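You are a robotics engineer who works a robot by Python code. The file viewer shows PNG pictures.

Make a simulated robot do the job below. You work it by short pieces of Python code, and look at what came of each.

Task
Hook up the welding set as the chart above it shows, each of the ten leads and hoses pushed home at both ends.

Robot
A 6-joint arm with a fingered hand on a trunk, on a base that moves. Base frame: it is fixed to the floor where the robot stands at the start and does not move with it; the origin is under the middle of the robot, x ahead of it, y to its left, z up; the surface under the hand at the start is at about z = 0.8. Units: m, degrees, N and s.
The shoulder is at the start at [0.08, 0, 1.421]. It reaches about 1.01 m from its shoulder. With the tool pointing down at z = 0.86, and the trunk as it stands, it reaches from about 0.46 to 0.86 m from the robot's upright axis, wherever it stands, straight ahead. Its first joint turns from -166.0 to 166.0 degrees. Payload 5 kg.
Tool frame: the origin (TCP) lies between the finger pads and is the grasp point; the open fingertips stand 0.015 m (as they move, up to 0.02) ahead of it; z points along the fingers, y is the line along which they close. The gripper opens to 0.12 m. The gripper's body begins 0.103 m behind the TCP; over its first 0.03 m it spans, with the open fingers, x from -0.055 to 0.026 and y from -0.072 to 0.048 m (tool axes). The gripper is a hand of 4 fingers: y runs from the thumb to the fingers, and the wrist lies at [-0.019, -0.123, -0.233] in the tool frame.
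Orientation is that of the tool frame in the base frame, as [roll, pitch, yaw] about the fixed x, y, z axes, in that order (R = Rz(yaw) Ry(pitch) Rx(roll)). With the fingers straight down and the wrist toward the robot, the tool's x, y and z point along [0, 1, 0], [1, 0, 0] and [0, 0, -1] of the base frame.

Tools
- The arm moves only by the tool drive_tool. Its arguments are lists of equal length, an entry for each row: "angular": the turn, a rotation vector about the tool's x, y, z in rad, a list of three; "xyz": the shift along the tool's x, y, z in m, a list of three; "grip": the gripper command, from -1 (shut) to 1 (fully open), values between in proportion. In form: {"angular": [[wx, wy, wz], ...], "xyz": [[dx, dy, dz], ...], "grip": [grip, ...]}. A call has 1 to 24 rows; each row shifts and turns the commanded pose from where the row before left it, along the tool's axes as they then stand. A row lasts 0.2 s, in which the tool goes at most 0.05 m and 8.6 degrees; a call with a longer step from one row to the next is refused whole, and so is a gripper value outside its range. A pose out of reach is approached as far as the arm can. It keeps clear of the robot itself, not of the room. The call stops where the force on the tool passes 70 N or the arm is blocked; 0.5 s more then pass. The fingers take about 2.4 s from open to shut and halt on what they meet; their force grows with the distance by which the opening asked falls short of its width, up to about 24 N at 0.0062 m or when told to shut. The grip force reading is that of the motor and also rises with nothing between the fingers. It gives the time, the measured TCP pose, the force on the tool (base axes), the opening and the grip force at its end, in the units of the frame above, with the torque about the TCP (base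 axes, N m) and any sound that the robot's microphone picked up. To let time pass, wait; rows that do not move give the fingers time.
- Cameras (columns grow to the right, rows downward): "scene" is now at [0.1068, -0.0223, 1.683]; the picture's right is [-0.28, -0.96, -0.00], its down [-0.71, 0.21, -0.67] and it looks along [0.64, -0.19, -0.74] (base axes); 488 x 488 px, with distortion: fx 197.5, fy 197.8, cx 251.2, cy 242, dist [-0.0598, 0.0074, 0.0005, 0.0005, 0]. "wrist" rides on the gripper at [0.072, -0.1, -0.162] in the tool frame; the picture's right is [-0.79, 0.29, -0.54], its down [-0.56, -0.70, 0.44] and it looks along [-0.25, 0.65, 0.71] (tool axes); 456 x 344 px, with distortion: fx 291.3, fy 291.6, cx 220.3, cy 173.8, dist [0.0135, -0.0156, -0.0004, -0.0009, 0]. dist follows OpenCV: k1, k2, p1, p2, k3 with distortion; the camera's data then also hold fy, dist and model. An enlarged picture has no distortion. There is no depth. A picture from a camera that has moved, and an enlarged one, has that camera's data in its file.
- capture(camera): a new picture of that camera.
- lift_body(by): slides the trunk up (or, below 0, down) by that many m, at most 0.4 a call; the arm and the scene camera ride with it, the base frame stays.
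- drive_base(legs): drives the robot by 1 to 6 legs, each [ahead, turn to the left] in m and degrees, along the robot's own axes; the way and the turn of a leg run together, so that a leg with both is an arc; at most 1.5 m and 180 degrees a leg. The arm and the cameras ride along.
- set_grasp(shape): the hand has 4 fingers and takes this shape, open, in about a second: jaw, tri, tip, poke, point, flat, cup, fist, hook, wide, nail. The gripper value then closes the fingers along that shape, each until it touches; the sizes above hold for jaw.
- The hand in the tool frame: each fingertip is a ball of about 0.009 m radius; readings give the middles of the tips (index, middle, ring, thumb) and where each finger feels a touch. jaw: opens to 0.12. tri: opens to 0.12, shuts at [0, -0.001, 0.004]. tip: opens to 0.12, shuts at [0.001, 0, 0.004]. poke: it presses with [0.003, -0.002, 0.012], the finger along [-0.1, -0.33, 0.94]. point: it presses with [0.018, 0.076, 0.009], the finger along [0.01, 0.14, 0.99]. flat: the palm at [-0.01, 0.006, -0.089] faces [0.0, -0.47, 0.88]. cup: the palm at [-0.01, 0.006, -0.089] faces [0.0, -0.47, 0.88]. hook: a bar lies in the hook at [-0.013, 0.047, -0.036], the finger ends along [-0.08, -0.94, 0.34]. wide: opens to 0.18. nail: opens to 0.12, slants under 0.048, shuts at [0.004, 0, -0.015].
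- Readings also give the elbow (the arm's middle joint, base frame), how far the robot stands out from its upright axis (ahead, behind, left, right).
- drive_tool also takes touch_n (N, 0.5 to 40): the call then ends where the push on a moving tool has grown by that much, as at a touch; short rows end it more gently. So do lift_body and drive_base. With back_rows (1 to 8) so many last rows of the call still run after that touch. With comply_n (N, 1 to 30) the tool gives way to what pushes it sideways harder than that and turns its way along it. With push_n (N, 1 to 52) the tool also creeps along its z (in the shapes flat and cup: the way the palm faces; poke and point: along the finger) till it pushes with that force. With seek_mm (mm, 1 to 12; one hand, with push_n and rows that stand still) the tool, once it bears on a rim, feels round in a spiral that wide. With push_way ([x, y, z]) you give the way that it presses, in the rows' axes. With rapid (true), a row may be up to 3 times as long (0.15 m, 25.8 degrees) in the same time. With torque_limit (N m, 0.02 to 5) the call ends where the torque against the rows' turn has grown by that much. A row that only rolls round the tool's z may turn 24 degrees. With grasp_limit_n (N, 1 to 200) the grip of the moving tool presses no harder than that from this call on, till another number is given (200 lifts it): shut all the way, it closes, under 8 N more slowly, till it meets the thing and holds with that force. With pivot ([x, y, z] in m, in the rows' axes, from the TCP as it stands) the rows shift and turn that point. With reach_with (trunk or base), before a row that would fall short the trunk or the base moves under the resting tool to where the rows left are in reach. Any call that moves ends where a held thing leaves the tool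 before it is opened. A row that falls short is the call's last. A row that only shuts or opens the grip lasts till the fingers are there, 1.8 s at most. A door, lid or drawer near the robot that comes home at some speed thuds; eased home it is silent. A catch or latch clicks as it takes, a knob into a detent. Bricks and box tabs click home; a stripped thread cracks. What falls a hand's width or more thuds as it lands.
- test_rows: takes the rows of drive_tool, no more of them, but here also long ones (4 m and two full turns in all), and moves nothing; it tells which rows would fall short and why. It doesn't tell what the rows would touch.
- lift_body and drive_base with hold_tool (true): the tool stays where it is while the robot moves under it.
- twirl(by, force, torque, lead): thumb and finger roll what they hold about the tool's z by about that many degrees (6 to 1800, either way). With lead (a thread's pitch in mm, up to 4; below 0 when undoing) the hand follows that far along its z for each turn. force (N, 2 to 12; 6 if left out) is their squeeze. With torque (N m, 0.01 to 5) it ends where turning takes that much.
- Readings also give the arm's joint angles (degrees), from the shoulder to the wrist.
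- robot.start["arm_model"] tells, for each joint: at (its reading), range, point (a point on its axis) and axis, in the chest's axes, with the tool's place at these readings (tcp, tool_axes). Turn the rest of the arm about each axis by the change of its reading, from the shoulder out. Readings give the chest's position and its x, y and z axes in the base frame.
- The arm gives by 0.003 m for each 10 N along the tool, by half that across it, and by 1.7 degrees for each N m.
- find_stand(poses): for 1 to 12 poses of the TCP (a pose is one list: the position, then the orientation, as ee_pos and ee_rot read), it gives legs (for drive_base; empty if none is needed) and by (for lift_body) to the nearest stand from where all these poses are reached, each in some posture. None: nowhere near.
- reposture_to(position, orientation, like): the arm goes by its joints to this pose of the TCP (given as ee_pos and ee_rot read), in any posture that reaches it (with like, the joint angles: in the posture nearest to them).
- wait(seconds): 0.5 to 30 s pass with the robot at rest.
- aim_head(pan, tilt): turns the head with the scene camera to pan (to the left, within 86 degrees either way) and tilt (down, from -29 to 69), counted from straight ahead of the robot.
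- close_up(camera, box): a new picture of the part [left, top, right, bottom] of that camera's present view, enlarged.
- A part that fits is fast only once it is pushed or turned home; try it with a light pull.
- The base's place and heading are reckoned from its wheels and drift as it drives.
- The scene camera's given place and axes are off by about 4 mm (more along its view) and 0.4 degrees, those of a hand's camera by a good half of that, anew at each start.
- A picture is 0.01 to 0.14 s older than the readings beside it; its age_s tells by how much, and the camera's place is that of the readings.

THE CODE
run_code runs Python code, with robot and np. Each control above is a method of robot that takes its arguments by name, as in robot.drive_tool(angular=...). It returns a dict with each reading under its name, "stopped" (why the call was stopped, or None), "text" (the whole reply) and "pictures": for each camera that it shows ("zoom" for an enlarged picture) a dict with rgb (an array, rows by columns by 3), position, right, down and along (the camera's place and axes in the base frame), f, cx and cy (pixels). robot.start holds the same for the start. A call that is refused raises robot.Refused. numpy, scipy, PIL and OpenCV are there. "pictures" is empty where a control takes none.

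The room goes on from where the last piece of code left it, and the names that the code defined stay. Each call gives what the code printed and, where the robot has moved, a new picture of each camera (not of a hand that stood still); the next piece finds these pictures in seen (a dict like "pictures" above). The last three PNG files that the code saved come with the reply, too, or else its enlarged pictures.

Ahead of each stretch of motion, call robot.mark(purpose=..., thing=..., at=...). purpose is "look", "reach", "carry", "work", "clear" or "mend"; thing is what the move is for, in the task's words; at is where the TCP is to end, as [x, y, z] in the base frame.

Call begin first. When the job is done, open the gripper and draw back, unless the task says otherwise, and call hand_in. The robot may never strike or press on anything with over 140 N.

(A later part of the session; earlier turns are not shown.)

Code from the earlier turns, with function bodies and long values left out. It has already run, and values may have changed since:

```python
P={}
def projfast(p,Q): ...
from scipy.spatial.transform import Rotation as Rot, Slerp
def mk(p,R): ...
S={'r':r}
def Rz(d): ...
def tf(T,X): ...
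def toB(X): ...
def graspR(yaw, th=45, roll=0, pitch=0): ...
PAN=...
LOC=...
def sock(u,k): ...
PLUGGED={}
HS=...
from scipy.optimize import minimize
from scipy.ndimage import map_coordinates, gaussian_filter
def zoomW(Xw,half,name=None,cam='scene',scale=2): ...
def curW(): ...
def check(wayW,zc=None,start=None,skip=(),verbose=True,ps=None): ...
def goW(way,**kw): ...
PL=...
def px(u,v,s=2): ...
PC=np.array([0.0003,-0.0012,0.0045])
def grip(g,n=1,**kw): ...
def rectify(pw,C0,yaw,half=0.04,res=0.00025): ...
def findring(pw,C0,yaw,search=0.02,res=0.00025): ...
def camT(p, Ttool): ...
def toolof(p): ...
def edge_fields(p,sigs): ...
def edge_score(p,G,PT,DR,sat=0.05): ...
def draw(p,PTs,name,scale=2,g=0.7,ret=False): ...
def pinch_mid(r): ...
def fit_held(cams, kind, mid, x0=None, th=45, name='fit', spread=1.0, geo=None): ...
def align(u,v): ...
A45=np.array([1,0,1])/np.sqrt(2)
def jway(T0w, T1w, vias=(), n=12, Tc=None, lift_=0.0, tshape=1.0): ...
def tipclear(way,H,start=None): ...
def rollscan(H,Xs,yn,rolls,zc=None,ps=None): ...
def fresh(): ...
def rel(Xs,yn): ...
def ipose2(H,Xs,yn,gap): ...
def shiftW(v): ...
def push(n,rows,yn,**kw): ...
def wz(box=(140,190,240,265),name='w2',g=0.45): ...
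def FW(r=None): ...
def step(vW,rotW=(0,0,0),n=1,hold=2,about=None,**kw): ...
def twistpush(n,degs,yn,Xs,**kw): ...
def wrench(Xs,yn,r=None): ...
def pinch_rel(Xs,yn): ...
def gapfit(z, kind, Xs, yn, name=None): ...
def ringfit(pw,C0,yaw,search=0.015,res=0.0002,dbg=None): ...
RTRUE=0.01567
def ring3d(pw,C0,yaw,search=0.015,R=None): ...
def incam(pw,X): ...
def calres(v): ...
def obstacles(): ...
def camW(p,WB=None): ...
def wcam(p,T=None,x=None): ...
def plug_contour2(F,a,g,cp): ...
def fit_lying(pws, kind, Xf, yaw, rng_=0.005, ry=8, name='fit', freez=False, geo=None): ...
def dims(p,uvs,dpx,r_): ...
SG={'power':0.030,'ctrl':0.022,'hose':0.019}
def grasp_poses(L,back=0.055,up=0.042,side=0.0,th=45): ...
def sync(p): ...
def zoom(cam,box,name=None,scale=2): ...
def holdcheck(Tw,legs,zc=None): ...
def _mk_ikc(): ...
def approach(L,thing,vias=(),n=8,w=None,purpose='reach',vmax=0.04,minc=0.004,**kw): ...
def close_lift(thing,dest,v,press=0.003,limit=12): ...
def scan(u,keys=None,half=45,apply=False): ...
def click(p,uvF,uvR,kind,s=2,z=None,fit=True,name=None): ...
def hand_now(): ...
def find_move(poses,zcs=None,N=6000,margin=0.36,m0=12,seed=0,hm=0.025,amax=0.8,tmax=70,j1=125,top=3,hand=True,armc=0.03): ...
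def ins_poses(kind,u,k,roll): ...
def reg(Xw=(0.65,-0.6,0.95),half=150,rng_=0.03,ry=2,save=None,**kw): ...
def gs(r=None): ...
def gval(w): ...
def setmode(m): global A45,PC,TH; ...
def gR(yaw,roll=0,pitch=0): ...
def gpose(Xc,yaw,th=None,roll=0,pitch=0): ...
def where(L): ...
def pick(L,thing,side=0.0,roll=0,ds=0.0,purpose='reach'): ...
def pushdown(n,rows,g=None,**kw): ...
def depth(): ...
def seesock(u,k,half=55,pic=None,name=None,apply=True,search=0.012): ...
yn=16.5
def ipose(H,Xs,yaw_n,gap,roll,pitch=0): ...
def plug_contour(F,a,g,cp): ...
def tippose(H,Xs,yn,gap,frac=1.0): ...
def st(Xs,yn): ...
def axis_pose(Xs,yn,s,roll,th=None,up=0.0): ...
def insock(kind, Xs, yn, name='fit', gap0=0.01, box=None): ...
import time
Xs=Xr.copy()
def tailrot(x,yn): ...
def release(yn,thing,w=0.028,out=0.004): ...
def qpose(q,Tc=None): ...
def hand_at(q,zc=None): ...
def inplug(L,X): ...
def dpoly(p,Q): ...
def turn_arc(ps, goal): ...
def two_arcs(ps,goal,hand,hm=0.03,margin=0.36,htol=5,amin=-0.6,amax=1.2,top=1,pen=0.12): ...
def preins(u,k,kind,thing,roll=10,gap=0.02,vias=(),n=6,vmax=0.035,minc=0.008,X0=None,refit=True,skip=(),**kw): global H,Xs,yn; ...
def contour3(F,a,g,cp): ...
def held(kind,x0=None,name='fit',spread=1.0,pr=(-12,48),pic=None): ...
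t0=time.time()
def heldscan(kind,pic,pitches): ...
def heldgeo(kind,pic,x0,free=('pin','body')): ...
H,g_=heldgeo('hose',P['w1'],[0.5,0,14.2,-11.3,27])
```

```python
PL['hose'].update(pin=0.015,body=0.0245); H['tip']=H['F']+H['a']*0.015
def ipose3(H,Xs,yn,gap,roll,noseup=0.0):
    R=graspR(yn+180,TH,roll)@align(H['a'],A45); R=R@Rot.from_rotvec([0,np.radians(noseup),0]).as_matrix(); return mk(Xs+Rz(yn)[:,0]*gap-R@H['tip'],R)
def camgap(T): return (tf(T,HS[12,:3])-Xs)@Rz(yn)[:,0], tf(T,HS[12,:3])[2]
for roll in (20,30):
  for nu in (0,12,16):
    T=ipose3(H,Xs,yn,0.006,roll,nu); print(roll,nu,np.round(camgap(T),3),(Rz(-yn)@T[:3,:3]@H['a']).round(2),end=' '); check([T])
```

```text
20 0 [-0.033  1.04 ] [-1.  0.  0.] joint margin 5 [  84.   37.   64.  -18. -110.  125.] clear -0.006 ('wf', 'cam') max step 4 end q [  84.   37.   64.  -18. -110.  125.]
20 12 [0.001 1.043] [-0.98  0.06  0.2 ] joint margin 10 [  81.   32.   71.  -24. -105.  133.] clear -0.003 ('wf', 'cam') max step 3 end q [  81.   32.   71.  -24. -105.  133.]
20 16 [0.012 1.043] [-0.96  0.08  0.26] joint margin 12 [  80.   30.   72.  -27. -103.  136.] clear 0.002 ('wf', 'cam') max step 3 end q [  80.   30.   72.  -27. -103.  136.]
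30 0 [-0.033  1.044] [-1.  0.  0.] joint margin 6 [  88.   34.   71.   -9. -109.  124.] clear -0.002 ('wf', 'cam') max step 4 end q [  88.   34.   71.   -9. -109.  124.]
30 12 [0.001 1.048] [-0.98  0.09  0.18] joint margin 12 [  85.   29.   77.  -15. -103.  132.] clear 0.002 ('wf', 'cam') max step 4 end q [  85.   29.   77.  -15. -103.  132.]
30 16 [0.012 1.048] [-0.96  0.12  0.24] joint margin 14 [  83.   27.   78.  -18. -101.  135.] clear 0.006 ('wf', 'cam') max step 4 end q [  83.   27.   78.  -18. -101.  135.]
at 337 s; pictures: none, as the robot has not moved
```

```python
T=ipose3(H,Xs,yn,0.006,22,19); ck=check([T]); print(np.round(camgap(T),3))
r=goW([T],vmax=0.012,wmax=6,quiet=True,grasp_limit_n=11); print(r['stopped'],r['time_s']); gs(); FW()
X=seesock('wf','OUT')
H=held('hose',x0=H['x'],pr=(10,50)); rel(Xs,yn); 
if X is not None: rel(X,yn)
```

```text
joint margin 14 [  80.   28.   74.  -27. -101.  138.] clear 0.009 ('wf', 'cam') max step 3 end q [  80.   28.   74.  -27. -101.  138.]
[0.02  1.043]
None 340.9
  grip 340.9 0.0052 10.8 [0.0053, 0.0097, -0.0129] [0.0028, -0.0199, -0.0166] ([0.0041, 0.0047, -0.0128], [0.0035, -0.0122, -0.0156])
  F W [-0.1  0.2  0.1] T W [ 0.013 -0.005  0.04 ] tips [0.0053, 0.0097, -0.0129] [0.0028, -0.0199, -0.0166]
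ring wf OUT [ 0.837  -1.0176  0.8595] off model (out,side,up) mm [ 1.4 -9.4  1.4] n 25 res 0.226
held [  0.1  -0.2  14.6 -10.6  25.6] score 0.70 tip [ 0.0327 -0.0091 -0.0108] next [(0.7, 26), (0.23, 36)]
tip gap/side/up mm [7.2 2.4 2.4] axis side/up deg [ 5.2 18.4]
tip gap/side/up mm [ 8.5 14.3  2.4] axis side/up deg [ 5.2 18.4]
at 342 s; pictures: scene, wrist, fit.png
```

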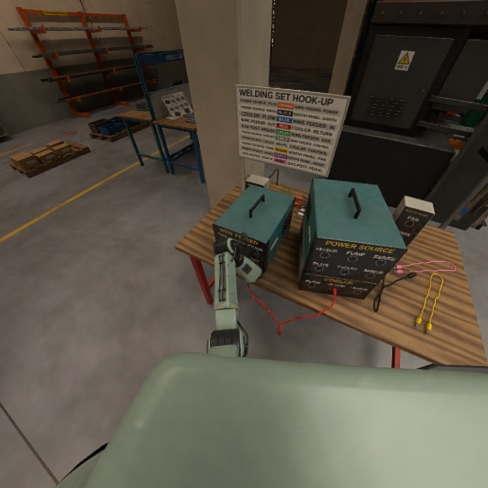

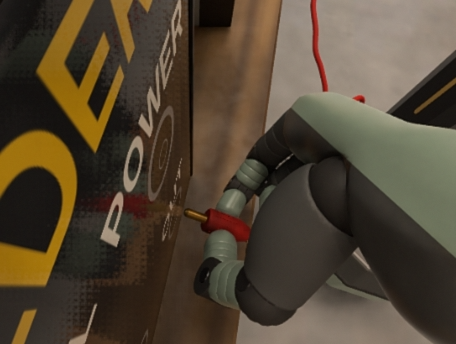

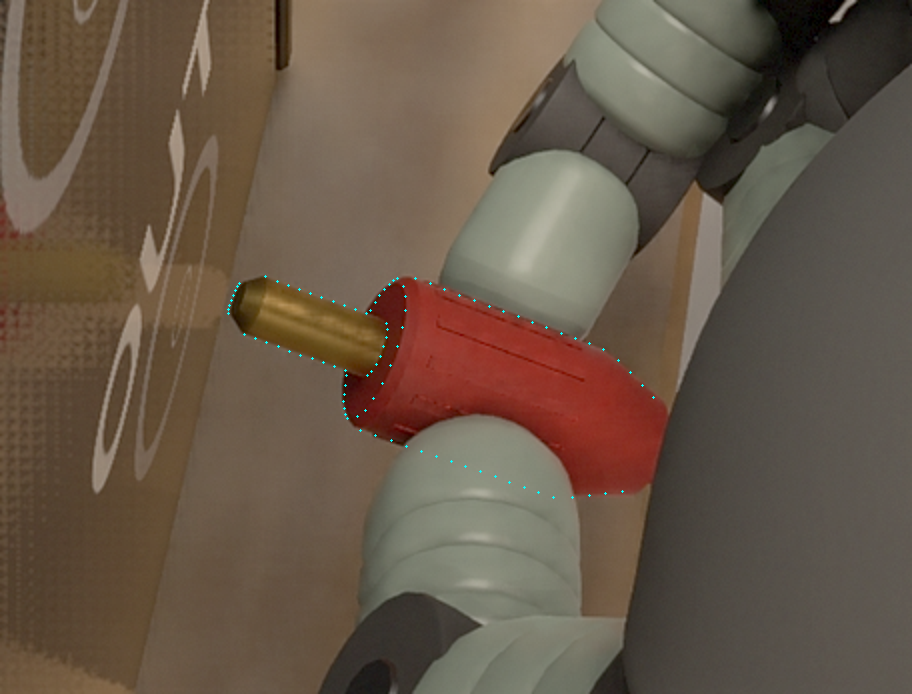

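```python
pw=camW(P['w1']); an=np.radians(np.arange(0,360,10))
ring=lambda X,R=0.0154: X+np.outer(np.cos(an),Rz(yn)[:,1])*R+np.outer(np.sin(an),[0,0,1])*R
tipW=tf(curW(),H['tip']); foot=tipW-Rz(yn)[:,0]*((tipW-Xs)@Rz(yn)[:,0])
print(projfast(pw,Xs)*2,projfast(pw,foot)*2, RTRUE)
draw(pw,[ring(Xs,RTRUE),ring(foot,0.003)],'fit',g=0.6)
```

```text
[[159.2349 313.8074]] [[163.15   284.8674]] 0.01567
at 342 s; pictures: fit.png
```

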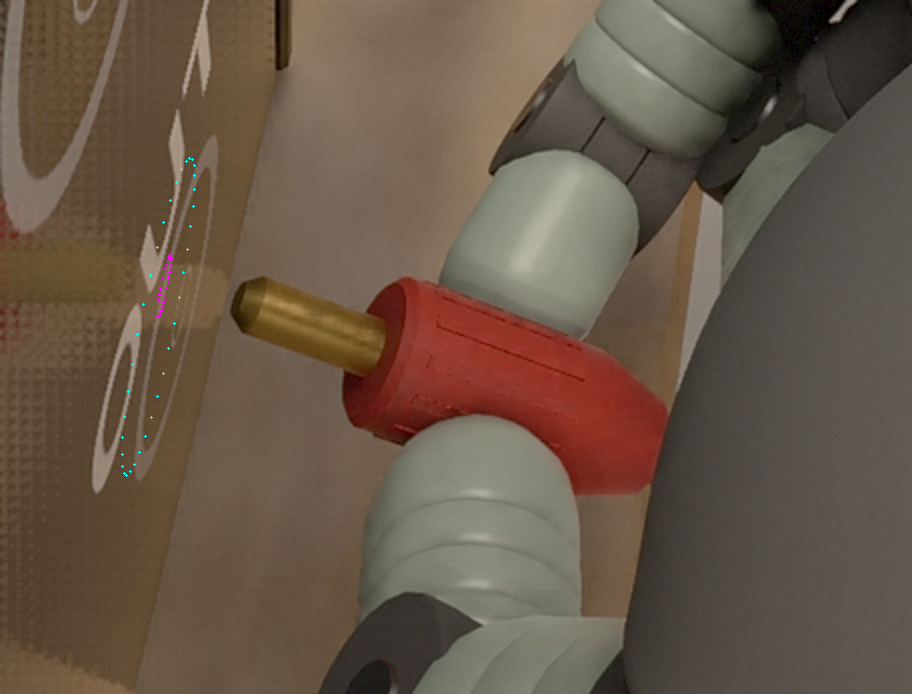

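```python
def ringimg(pw,X0,yn,rng_=0.004,name=None,sig=0.004):
    Rn=Rz(yn); an=np.radians(np.arange(0,360,5)); E=np.outer(np.cos(an),Rn[:,1])+np.outer(np.sin(an),[0,0,1]); D=np.outer(-np.sin(an),Rn[:,1])+np.outer(np.cos(an),[0,0,1])
    k=pw['f']/np.linalg.norm(pw['position']-X0); gi=(pw['rgb']/255.).mean(2)**0.5; IM=[gaussian_filter(gi,s) for s in (max(1.2,k*0.0003),0.7)]
    v=X0-pw['position']; v/=np.linalg.norm(v); e1=np.cross(v,Rn[:,0]); e1/=np.linalg.norm(e1); B=np.c_[e1,np.cross(e1,v),v]
    def samp(X,r_,lv): return map_coordinates(IM[lv],projfast(pw,X+E*r_)[:,::-1].T,order=1,mode='nearest')
    def cost(x,lv):
        X=X0+B@x/1000
        if lv==0: m=samp(X,RTRUE,0); s=np.minimum(m-samp(X,RTRUE-0.004,0),m-samp(X,RTRUE+0.004,0))
        else:
            e=0.0005; s=(samp(X,RTRUE-0.0015+e,1)-samp(X,RTRUE-0.0015-e,1)+samp(X,RTRUE+0.0015-e,1)-samp(X,RTRUE+0.0015+e,1))/2
        return -np.tanh(s/0.05).mean()+0.01*(x[2]/(sig*1000))**2
    g=np.arange(-rng_*1000,rng_*1000+.01,0.4); X_=np.array([[a,b,0] for a in g for b in g]); x=X_[np.argmin([cost(x,0) for x in X_])]
    for lv in (0,1,1):
        r=minimize(cost,x,args=(lv,),method='Nelder-Mead',options=dict(initial_simplex=np.vstack([x,x+np.diag([.3,.3,2])]),xatol=.02,fatol=1e-4)); x=r.x
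    X=X0+B@x/1000; print('ring',X,'shift (out,side,up) mm',(Rn.T@(X-X0)*1000).round(1),'score %.2f'%-r.fun)
    if name: draw(pw,[X+E[::2]*(RTRUE-0.0015),X+E[::2]*(RTRUE+0.0015)],name,g=0.6)
    return X,-r.fun
X,sc=ringimg(pw,Xs,yn,name='fit'); rel(X,yn)
```

```text
ring [ 0.8398 -1.0049  0.8602] shift (out,side,up) mm [1.6 0.8 0.7] score 0.47
tip gap/side/up mm [5.6 1.6 1.7] axis side/up deg [ 5.2 18.4]
at 342 s; pictures: fit.png
```

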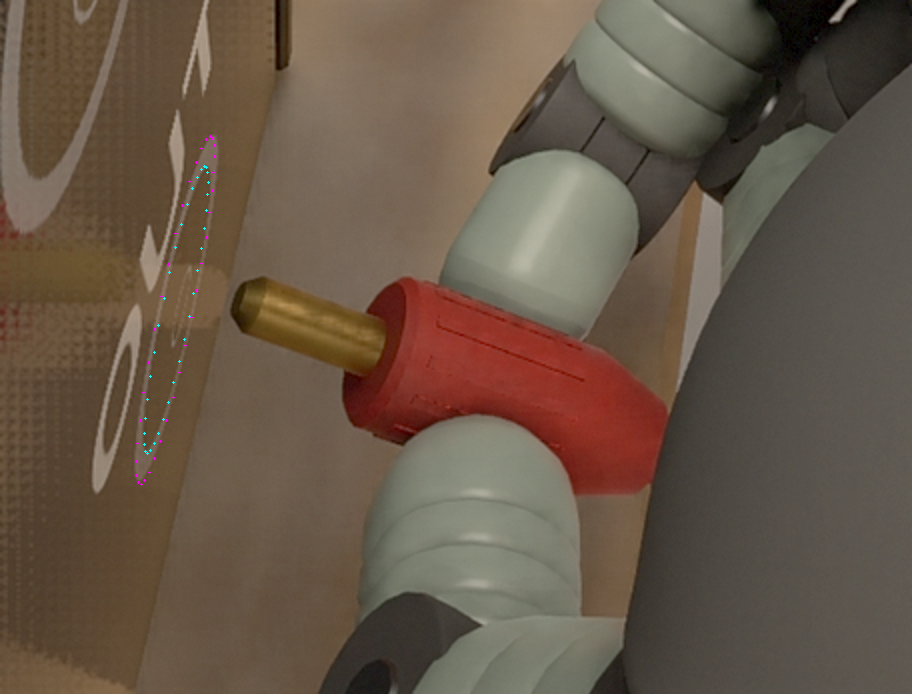

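```python
Xs=X; n_=Rz(yn)[:,0]; sd=Rz(yn)[:,1]; up=np.array([0,0,1.])
def enter(depth_=0.003,touch=2.5,tilt=0.5):
    Tw=curW(); t=Rz(-yn)@(tf(Tw,H['tip'])-Xs); a=Rz(-yn)@Tw[:3,:3]@H['a']; sl=a[1:]/-a[0]*tilt
    g1=min(t[0]-0.001,0.003); p1=np.r_[g1,-sl*(g1+0.001)]; p2=np.r_[-depth_,sl*(depth_-0.001)]; M=Tw[:3,:3].T@Rz(yn)
    rows=[M@(p1-t),np.zeros(3),M@(p2-p1)/2,M@(p2-p1)/2,np.zeros(3)]
    r=robot.drive_tool(angular=[[0,0,0]]*5,xyz=[v.tolist() for v in rows],grip=[S['grip']]*5,touch_n=touch); S['r']=r
    print('enter:',r['stopped'] and r['stopped'][:60],r['time_s']); st(Xs,yn); return r
robot.mark(purpose='work',thing='red hose plug into WIRE FEEDER OUT',at=toB(curW()[:3,3]-n_*0.02).tolist())
r=enter(0.003)
H=held('hose',x0=H['x'],pr=(10,50)); X,sc=ringimg(camW(P['w1']),Xs,yn); rel(X,yn)
```

```text
enter: None 342.8
  F(out,side,up) [ 1.7  0.8 -0.4] M [ 0.042 -0.005  0.025] pinch [ 23.4  -3.6 -10. ] camgap 0.009 heard None
held [ 0.  -0.1 14.8 -9.1 24. ] score 0.62 tip [ 0.0331 -0.0084 -0.0101] next [(0.62, 24), (0.23, 39)]
ring [ 0.8375 -1.0061  0.8605] shift (out,side,up) mm [-2.3 -1.2  0.3] score 0.25
tip gap/side/up mm [-2.8  0.6 -0.6] axis side/up deg [ 6.2 16.4]
at 343 s; pictures: scene, wrist, fit.png
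```

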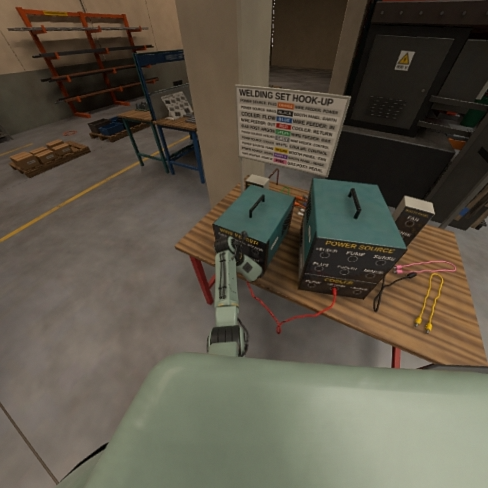

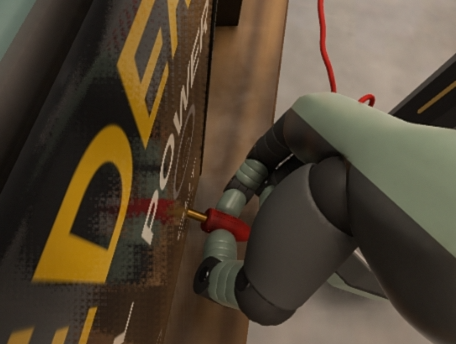

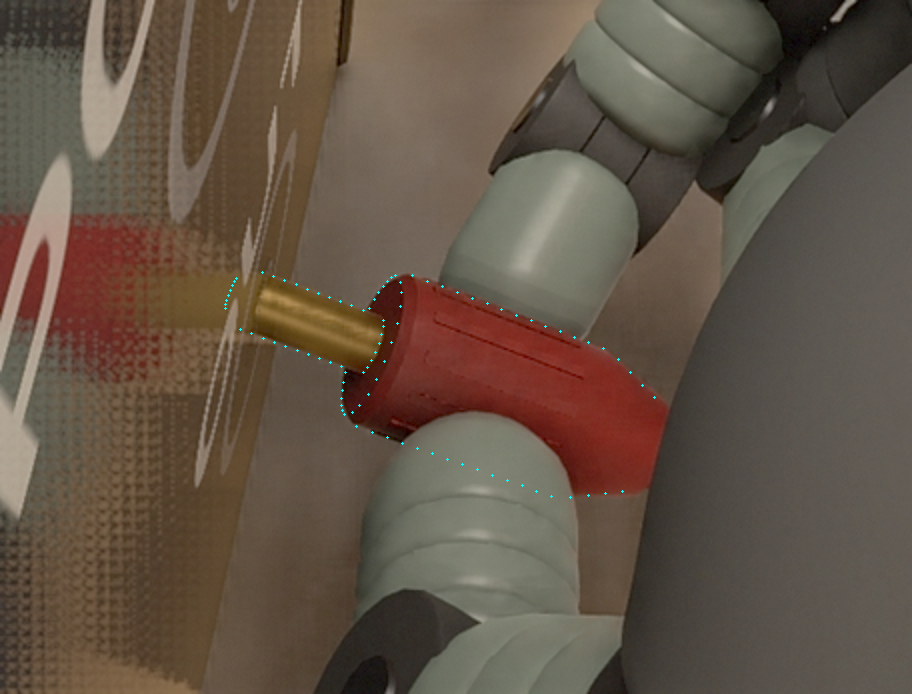

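```python
def hpose(H,yaw,pitch):
    c,s=np.cos(np.radians(TH)),np.sin(np.radians(TH)); A0=np.array([c,0,s]); U=np.array([s,0,-c]); ph=np.radians(pitch)
    a=A0*np.cos(ph)+U*np.sin(ph)+np.array([0,np.tan(np.radians(yaw)),0]); a/=np.linalg.norm(a); F=H['mid']+a*H['x'][2]/1000
    return dict(F=F,a=a,x=np.r_[0,0,H['x'][2],yaw,pitch],tip=F+a*PL[H['kind']]['pin'],kind=H['kind'],mid=H['mid'])
Xs=X
Hn=hpose(H,-4,3); T=ipose(Hn,Xs,yn,-0.0045,20); print(np.round(camgap(T),3)); ck=check([T])
r=goW([T],vmax=0.005,wmax=3,quiet=True); print(r['stopped'],r['time_s']); st(Xs,yn); gs()
x,Xr=insock('hose',Xs,yn)
```

```text
[0.031 1.053]
joint margin 17 [ 80.  28.  76. -28. -98. 136.] clear 0.012 ('wf', 'cam') max step 3 end q [ 80.  26.  79. -29. -96. 134.]
None 344.5
  F(out,side,up) [ 3.2  2.7 -5. ] M [ 0.012  0.048 -0.015] pinch [25.3  0.1 -0.8] camgap 0.031 heard None
  grip 344.5 0.0044 10.8 [0.0053, 0.0097, -0.0129] [0.0043, -0.0188, -0.0168] ([0.0049, 0.0036, -0.0133], [0.0049, -0.0121, -0.0153])
in socket: gap 11.0 mm, tail side 2.6 up -4.9 deg score 0.55 ring [ 0.8375 -1.004   0.8528]
at 345 s; pictures: scene, wrist, fit.png
```

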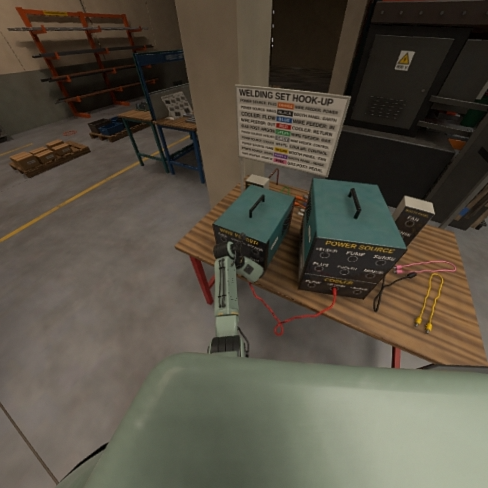

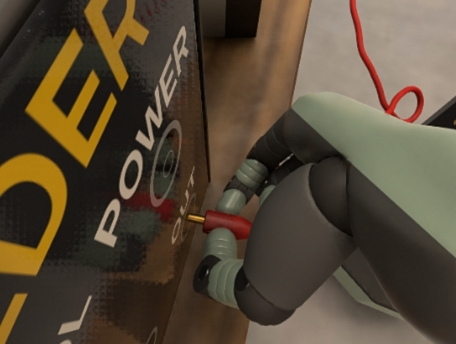

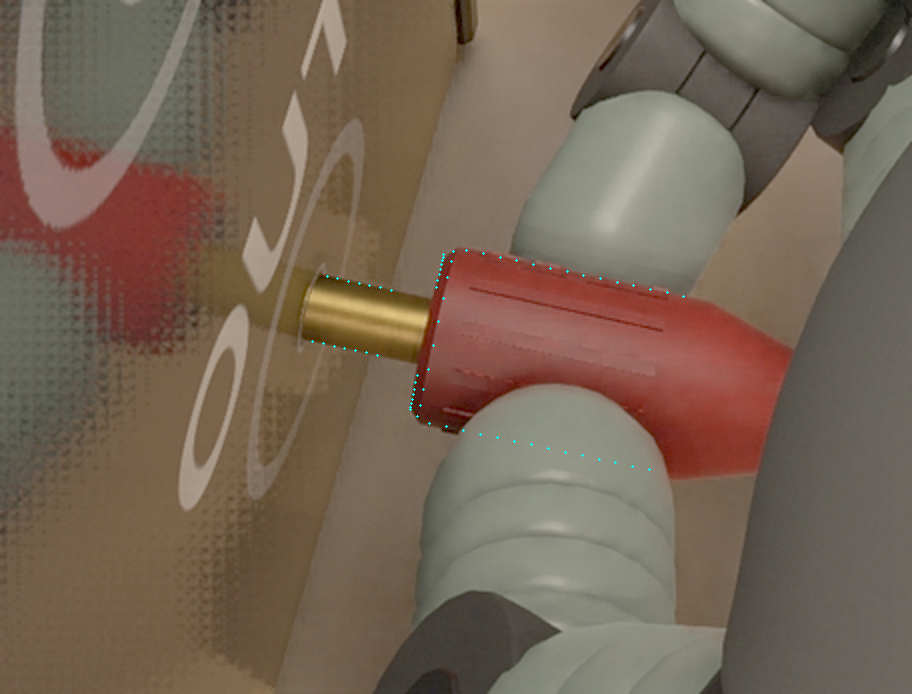

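```python
def insock2(kind,Xs,yn,name='fit',pic=None):
    z=zoomW(Xs+Rz(yn)[:,0]*0.015,60,'w1',cam='wrist',scale=0) if pic is None else pic; pw=camW(z); X,sc=ringimg(pw,Xs,yn,0.003,sig=0.002)
    g=PL[kind]; Rn=Rz(yn); k=z['f']/np.linalg.norm(pw['position']-X); G=edge_fields(z,[k*0.0005,max(0.8,k*0.0002)]); mid=tf(curW(),pinch_mid(S['r']))
    def pose(x):
        b=Rn@np.array([1,np.tan(np.radians(x[1])),np.tan(np.radians(x[2]))]); b/=np.linalg.norm(b); return X+(Rn@np.r_[0,x[3:5]]+b*x[0])/1000,-b
    def cont(x):
        F,a=pose(x); PT,DR,W_=contour3(F,a,g,pw['position']); return PT,DR,W_,(PT-X)@Rn[:,0]>0.0005
    def cost(x,lv):
        F,a=pose(x); PT,DR,W_,ok=cont(x); s=edge_score(pw,G[lv],PT,DR,0.04); off=np.linalg.norm(np.cross(mid-F,a))*1000
        return -(s*W_*ok).sum()/W_.sum()+0.02*(x[3]**2+x[4]**2)+0.003*off**2
    pr_=Rn.T@(mid-X); t0=np.degrees(pr_[1:]/pr_[0]); rs=np.random.default_rng(0); X0=np.c_[rs.uniform(0,g['pin']*1000,500),rs.normal(t0,3,(500,2)),np.zeros((500,2))]; out=[]
    for x in X0[np.argsort([cost(x,0) for x in X0])[:4]]:
        for lv,s_ in ((0,1),(1,0.4)):
            rr=minimize(cost,x,args=(lv,),method='Nelder-Mead',options=dict(initial_simplex=np.vstack([x,x+np.diag([.7,2,2,.3,.3])*s_]),xatol=.03,fatol=2e-4,maxfev=300)); x=rr.x
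        out.append((rr.fun,x))
    f,x=min(out,key=lambda t:t[0]); print('in socket: gap %.1f mm, tail side %.1f up %.1f deg'%tuple(x[:3]),'score %.2f'%-f,'pinch',(pr_*1000).round(1))
    if name: PT,DR,W_,ok=cont(x); draw(pw,[PT[ok]],name,g=0.5)
    return x,X
x,Xr=insock2('hose',Xs,yn,pic=P['w1'])
```

```text
ring [ 0.8385 -1.0056  0.8601] shift (out,side,up) mm [ 1.1  0.4 -0.4] score 0.58
in socket: gap 11.2 mm, tail side 0.7 up 1.6 deg score 0.62 pinch [24.2 -0.  -0.2]
at 345 s; pictures: fit.png
```

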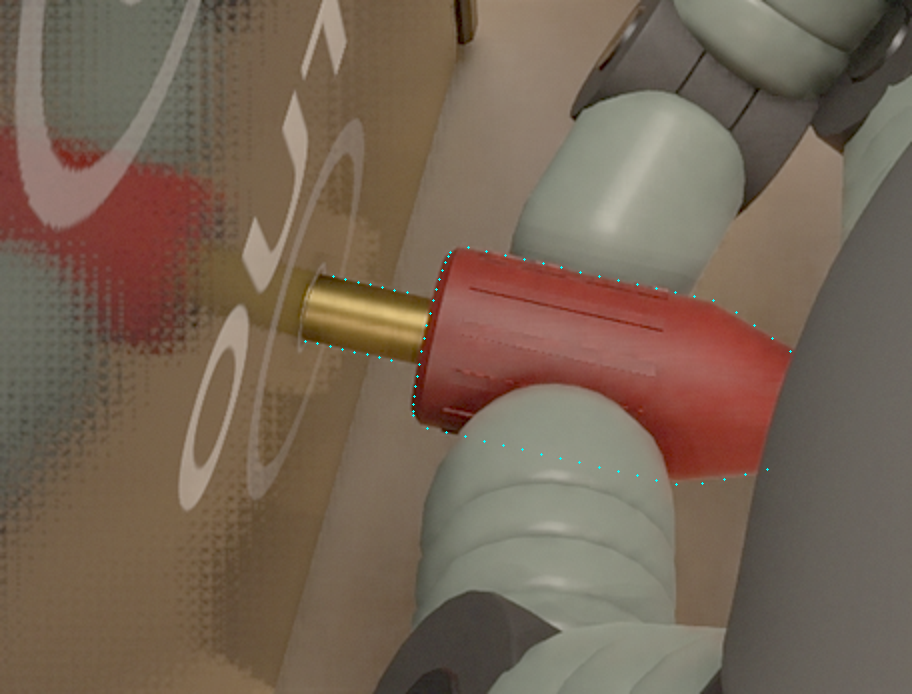

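```python
Xs=Xr
r=step(-n_*0.008+sd*0.001-up*0.001,n=3,hold=2); st(Xs,yn); gs()
x,Xr=insock2('hose',Xs,yn)
```

```text
None 346.4 TCP W [ 0.855  -1.0083  0.8431] {}
  F W [ 8.3  1.8 -3.1] T W [-0.001  0.054 -0.02 ] tips [0.0057, 0.0102, -0.0119] [0.0035, -0.0195, -0.017]
  F(out,side,up) [ 8.3  1.8 -3.1] M [ 0.038 -0.036  0.032] pinch [18.3 -1.5 -1.8] camgap 0.024 heard None
  grip 346.4 0.0047 11.3 [0.0057, 0.0102, -0.0119] [0.0035, -0.0195, -0.017] ([0.0061, 0.0038, -0.0129], [0.0043, -0.0116, -0.0148])
ring [ 0.8374 -1.0052  0.8593] shift (out,side,up) mm [-1.2  0.5 -0.8] score 0.35
in socket: gap 6.7 mm, tail side 2.5 up -2.1 deg score 0.54 pinch [18.9  0.5 -1.2]
at 347 s; pictures: scene, wrist, fit.png
```

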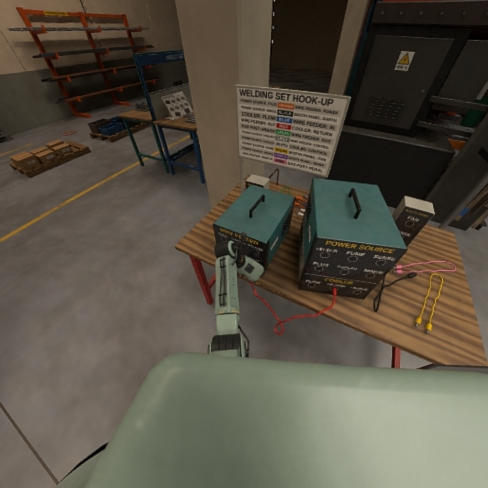

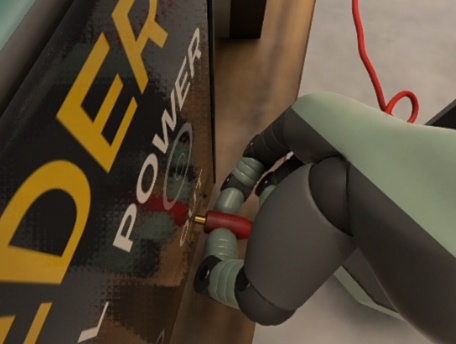

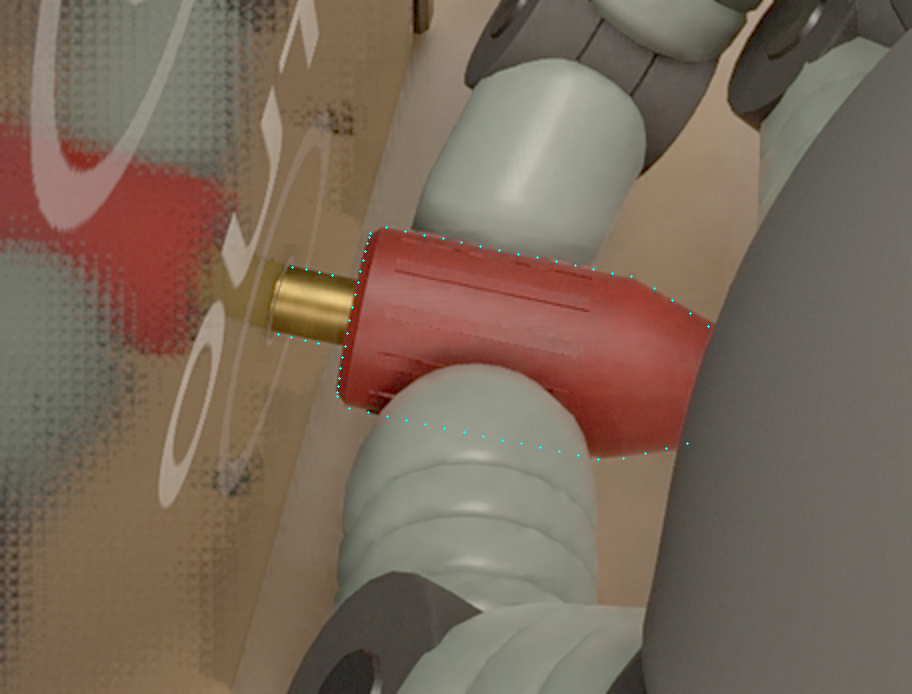

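```python
def regrip(back,unload,w=0.022,dz=-0.001,lim=24):
    R=curW()[:3,:3]; n_=Rz(yn)[:,0]; g0=S['grip']; go_=gval(w)
    xyz=[R.T@n_*unload,np.zeros(3),R.T@(n_*back+[0,0,dz]),np.zeros(3),np.zeros(3),np.zeros(3)]
    r=robot.drive_tool(angular=[[0,0,0]]*6,xyz=[v.tolist() for v in xyz],grip=[g0,go_,go_,go_,-1,-1],grasp_limit_n=lim); S['r']=r; S['grip']=-1
    print('regrip',r['stopped'],r['time_s']); st(Xs,yn); gs(); return r
r=regrip(0.007,0.004)
x,Xr=insock2('hose',Xs,yn)
```

```text
regrip None 349.8
  F(out,side,up) [ 0.1 -0.   0.1] M [-0.018  0.01   0.03 ] pinch [25.3  0.8  0.4] camgap 0.031 heard None
  grip 349.8 0.0083 24.0 [0.0059, 0.0108, -0.0158] [0.0025, -0.0181, -0.0175] ([0.0051, 0.0052, -0.0147], [0.0048, -0.0107, -0.0162])
ring [ 0.8383 -1.0049  0.8607] shift (out,side,up) mm [-0.3  0.7  0.7] score 0.62
in socket: gap 7.1 mm, tail side 2.6 up -0.3 deg score 0.56 pinch [26.3  1.9 -0.2]
at 350 s; pictures: scene, wrist, fit.png
```

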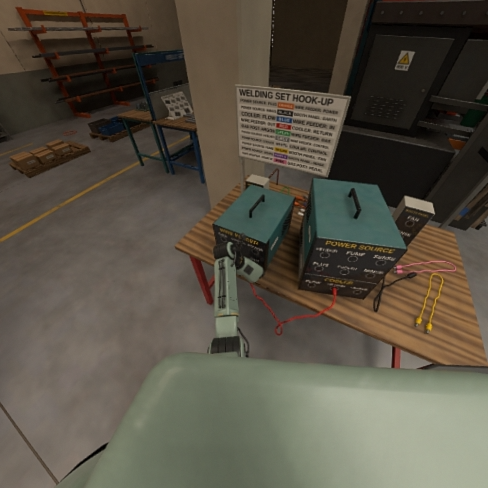

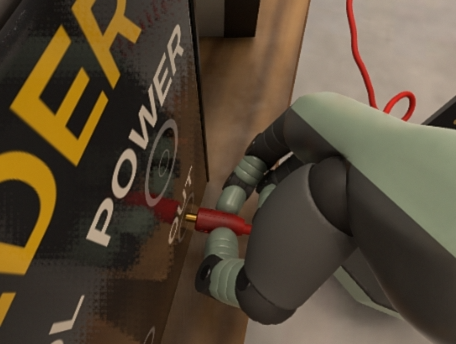

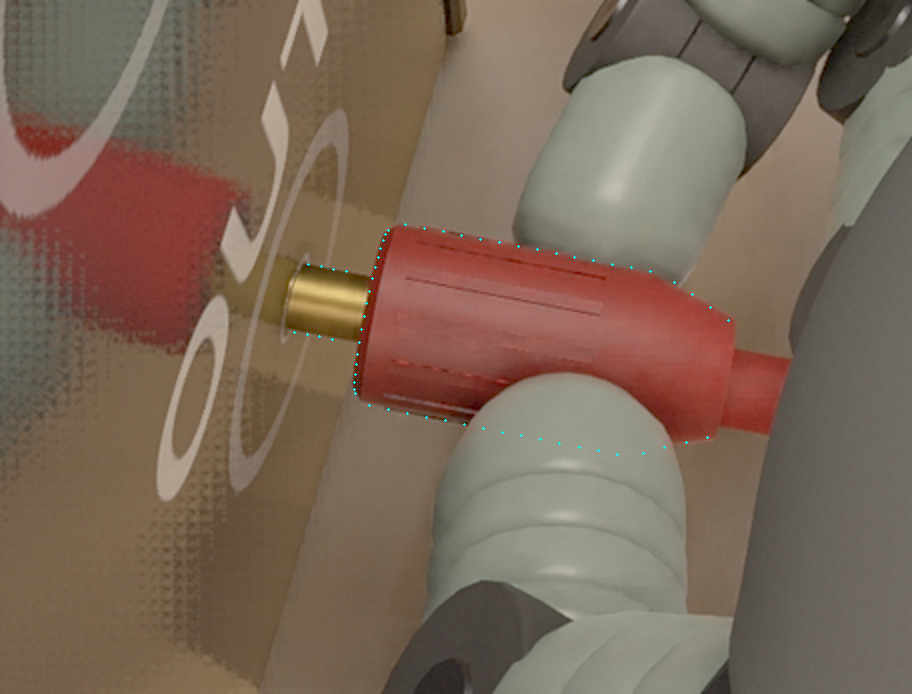

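```python
Xs=Xr
r=twistpush(22,[0,0,4,4,-4,-4,0,0],yn,Xs); st(Xs,yn); gs()
x,Xr=insock2('hose',Xs,yn)
```

```text
None 351.7 TCP W [ 0.857  -1.0074  0.8437] {}
  F W [19.8 -1.   2.1] T W [-0.026  0.271 -0.15 ] tips [0.0054, 0.0114, -0.015] [0.0003, -0.0168, -0.0177]
  F(out,side,up) [19.8 -1.1  2.1] M [-0.049 -0.106 -0.12 ] pinch [23.9 -0.1 -1.8] camgap 0.028 heard None
  grip 351.7 0.0086 23.6 [0.0054, 0.0114, -0.015] [0.0003, -0.0168, -0.0177] ([0.0036, 0.005, -0.0153], [0.0017, -0.0102, -0.0164])
ring [ 0.8378 -1.006   0.8604] shift (out,side,up) mm [-0.4 -1.  -0.4] score 0.56
in socket: gap 6.6 mm, tail side 2.9 up -2.0 deg score 0.55 pinch [24.3  1.7 -0.8]
at 352 s; pictures: scene, wrist, fit.png
```

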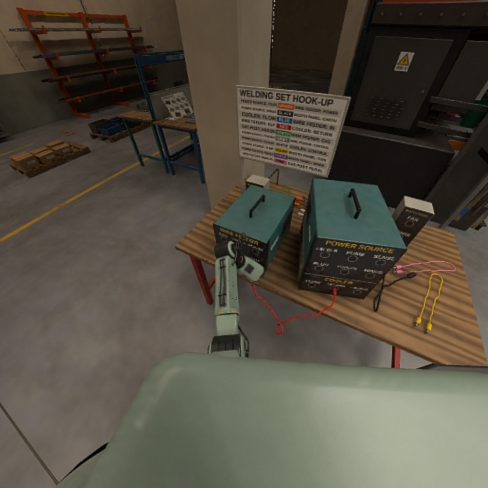

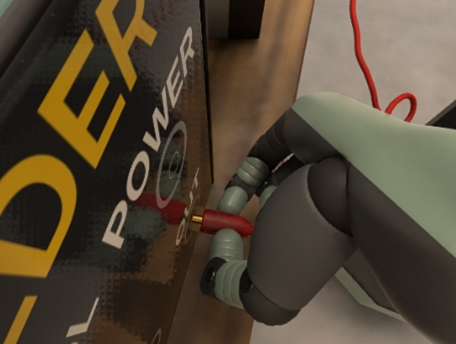

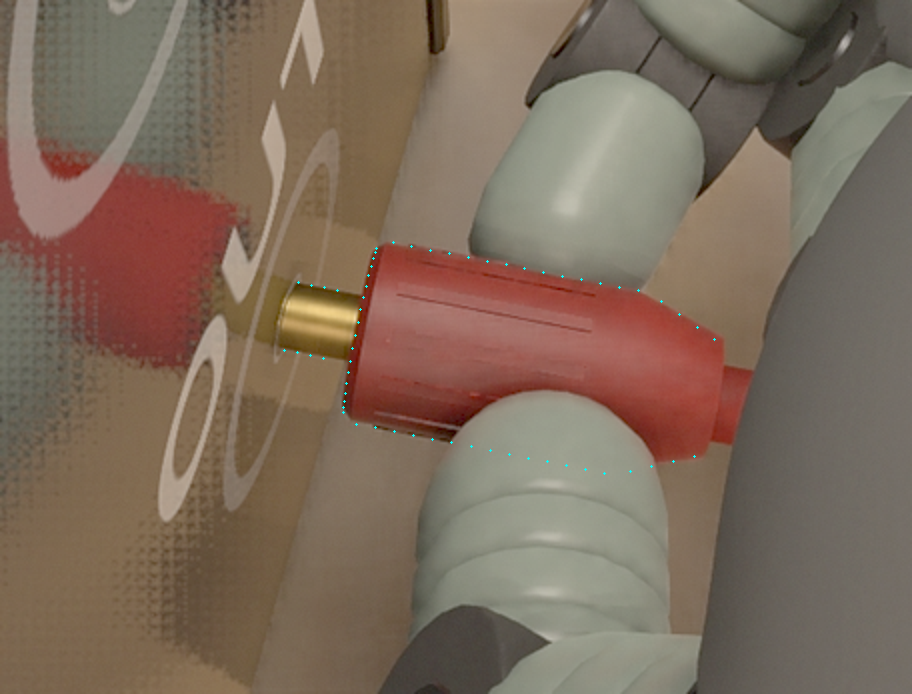

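```python
def homepush(n,lat=(0,0),degs=(0,0,0),nl=2,**kw):
    Tw=curW(); R=Tw[:3,:3]; ax=R.T@(-Rz(yn)[:,0]); piv=tf(np.linalg.inv(Tw),Xs); v=R.T@Rz(yn)@np.r_[0,lat]/1000
    xyz=[(v/nl).tolist() if i<nl else [0,0,0] for i in range(len(degs))]
    r=robot.drive_tool(angular=[(ax*np.radians(d)).tolist() for d in degs],xyz=xyz,grip=[S['grip']]*len(degs),push_n=n,push_way=ax.tolist(),pivot=piv.tolist(),**kw); S['r']=r
    print('  ',r['stopped'],r['time_s']); st(Xs,yn); return r
r=homepush(20,(-2.5,1.8),(0,0,0,0)); gs()
x,Xr=insock2('hose',Xs,yn)
```

```text
None 355.4
  F(out,side,up) [20.1  2.5 -0.7] M [ 0.022 -0.113 -0.029] pinch [24.2 -0.4 -1.1] camgap 0.027 heard None
  grip 355.4 0.0081 23.5 [0.0054, 0.0114, -0.015] [0.0003, -0.0168, -0.0177] ([0.004, 0.0049, -0.0158], [0.0003, -0.0101, -0.0168])
ring [ 0.8374 -1.0055  0.86  ] shift (out,side,up) mm [-0.8 -0.6 -0.8] score 0.53
in socket: gap 6.6 mm, tail side 2.3 up 0.3 deg score 0.54 pinch [24.7  1.3  0. ]
at 355 s; pictures: scene, wrist, fit.png
```

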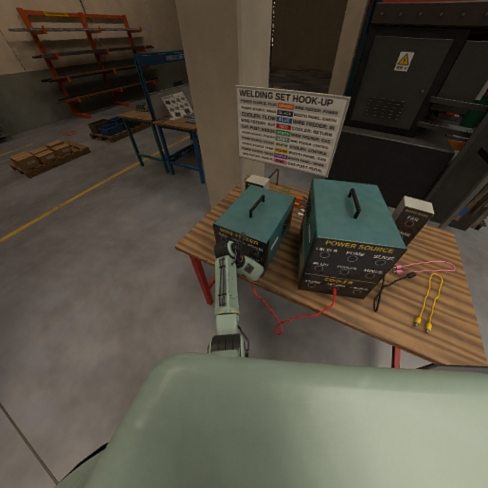

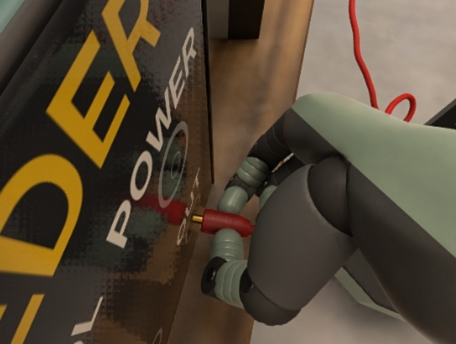

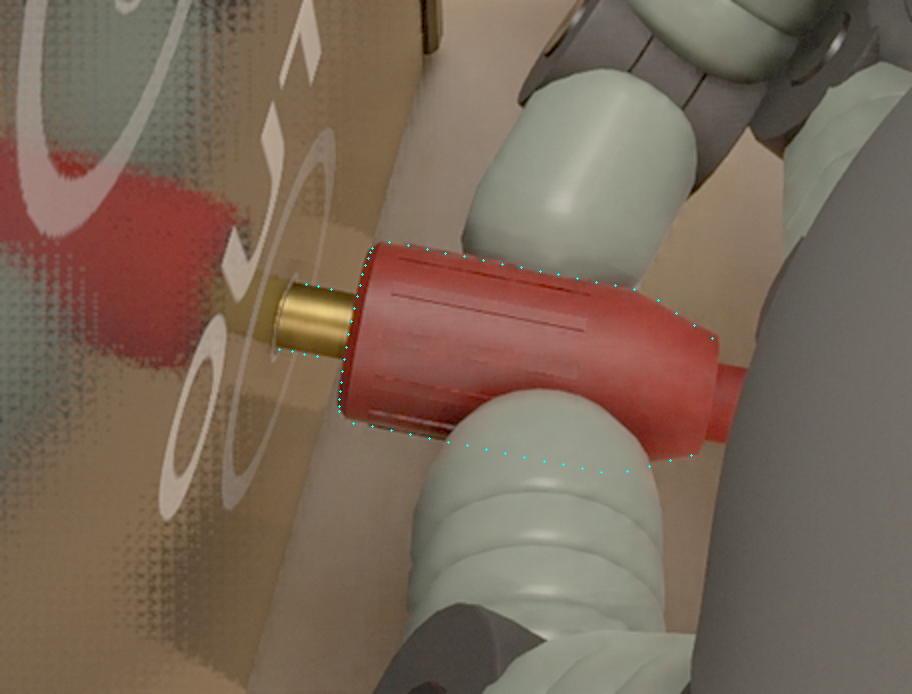

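```python
def swingpush(n,ds,du,degs=(0,0,0),nl=2,lat=(0,0),**kw):
    # swing the tail by ds (to +side) and du (up) degrees about the hole while pushing; then twist by degs
    Tw=curW(); R=Tw[:3,:3]; ax=R.T@(-Rz(yn)[:,0]); piv=tf(np.linalg.inv(Tw),Xs); w=R.T@Rz(yn)@np.radians([0,-du,ds]); v=R.T@Rz(yn)@np.r_[0,lat]/1000
    ang=[(ax*np.radians(d)+(w/nl if i<nl else 0)).tolist() for i,d in enumerate(degs)]
    r=robot.drive_tool(angular=ang,xyz=[(v/nl).tolist() if i<nl else [0,0,0] for i in range(len(degs))],grip=[S['grip']]*len(degs),push_n=n,push_way=ax.tolist(),pivot=piv.tolist(),**kw); S['r']=r
    print('  ',r['stopped'],r['time_s']); st(Xs,yn); return r
r=swingpush(12,-4,2,(0,0,0,0)); gs()
x,Xr=insock2('hose',Xs,yn)
```

```text
None 356.4
  F(out,side,up) [11.1  3.3 -1.1] M [ 0.017 -0.033  0.033] pinch [20.4 -1.5 -0.4] camgap 0.014 heard None
  grip 356.4 0.0075 23.9 [0.0043, 0.011, -0.0137] [-0.0001, -0.0179, -0.0165] ([0.0039, 0.0067, -0.0154], [0.0026, -0.0101, -0.0162])
ring [ 0.838  -1.0057  0.8605] shift (out,side,up) mm [-0.3 -0.8 -0.3] score 0.30
in socket: gap 4.3 mm, tail side -1.1 up 1.3 deg score 0.49 pinch [22.   0.2  1.2]
at 357 s; pictures: scene, wrist, fit.png
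```

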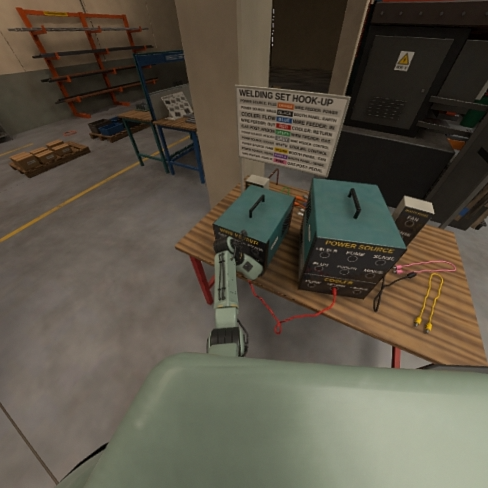

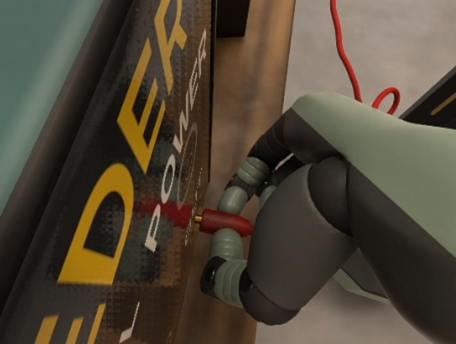

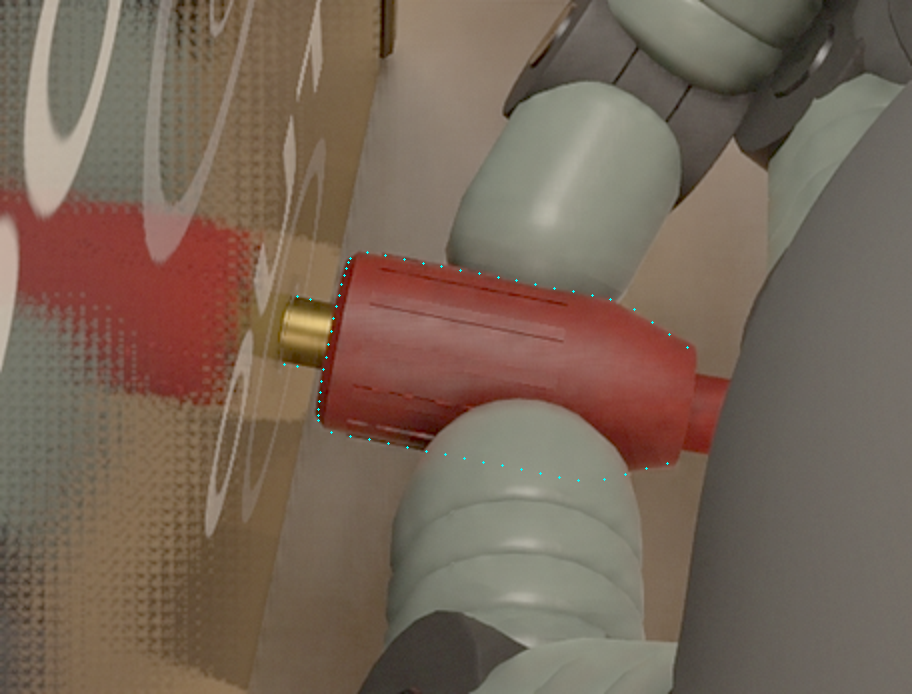

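```python
r=swingpush(21,0,0,(0,0,4,4,-4,-4,0)); gs()
x,Xr=insock2('hose',Xs,yn)
```

```text
None 358.3
  F(out,side,up) [19.4  2.2  0.1] M [-0.035 -0.077  0.038] pinch [16.4 -1.6 -1. ] camgap 0.010 heard snap
  grip 358.3 0.008 23.8 [0.0054, 0.0111, -0.0144] [-0.0005, -0.016, -0.0182] ([0.0039, 0.0062, -0.0152], [0.0018, -0.0088, -0.0146])
ring [ 0.8365 -1.0055  0.861 ] shift (out,side,up) mm [-1.8 -0.6  0.2] score 0.16
in socket: gap 1.2 mm, tail side -2.0 up 0.7 deg score 0.42 pinch [18.4 -0.5 -0. ]
at 358 s; pictures: scene, wrist, fit.png
```

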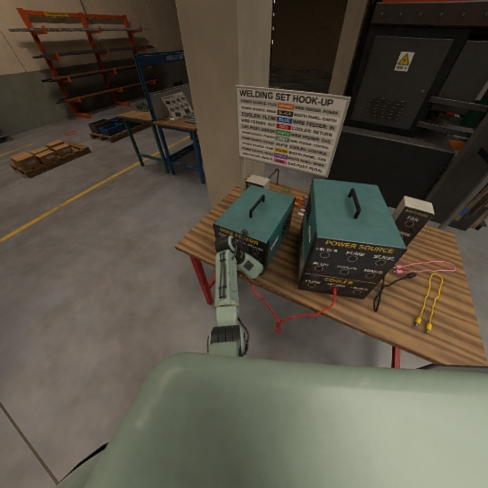

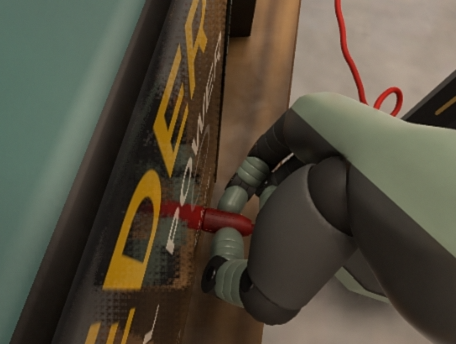

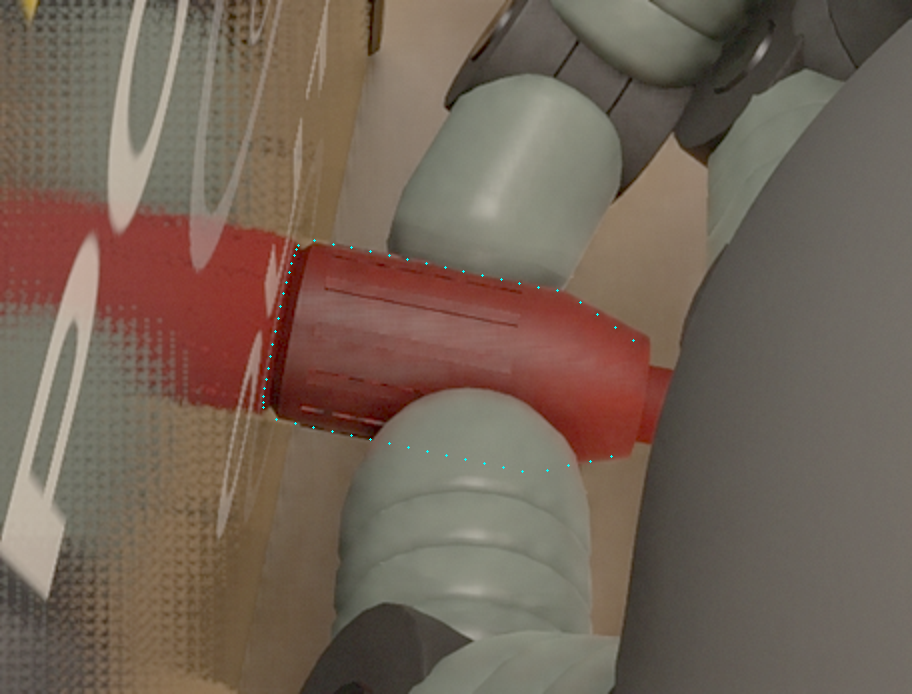

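```python
r=step(n_*0.0135,n=2,hold=2); st(Xs,yn)
z=zoomW(Xs+n_*0.015,60,'w1',cam='wrist')
PLUGGED['wf OUT']=(sock('wf','OUT'),0.2)
print(PAN['gp'],LOC['gp'],LOC['wf'],LOC['bp'],PAN['bp'])
```

```text
None 359.2 TCP W [ 0.8525 -1.0097  0.8465] {}
  F W [-3.6  2.2 -2.2] T W [-0.032 -0.078  0.05 ] tips [0.0053, 0.0118, -0.0133] [0.0007, -0.0166, -0.017]
  F(out,side,up) [-3.6  2.2 -2.2] M [0.01  0.004 0.065] pinch [17.4 -2.1  0.6] camgap 0.013 heard None
{'o': array([ 0.438 , -1.2115,  0.8005]), 'yaw': 0.0} {'UP': (0, 0.15), 'LOW': (0, 0.06)} {'GAS': (-0.0852, 0.148), 'CONTROL': (0, 0.148), 'POWER': (0.0852, 0.148), 'REMOTE': (-0.0852, 0.0576), 'IN': (0, 0.0576), 'OUT': (0.0852, 0.0576)} {'FAN': (0, 0.2495), 'SENSE': (0, 0.1587), 'EARTH': (0, 0.0679)} {'o': array([ 0.4346, -0.4045,  0.8005]), 'yaw': 0.0}
at 359 s; pictures: scene, wrist, w1.png
```

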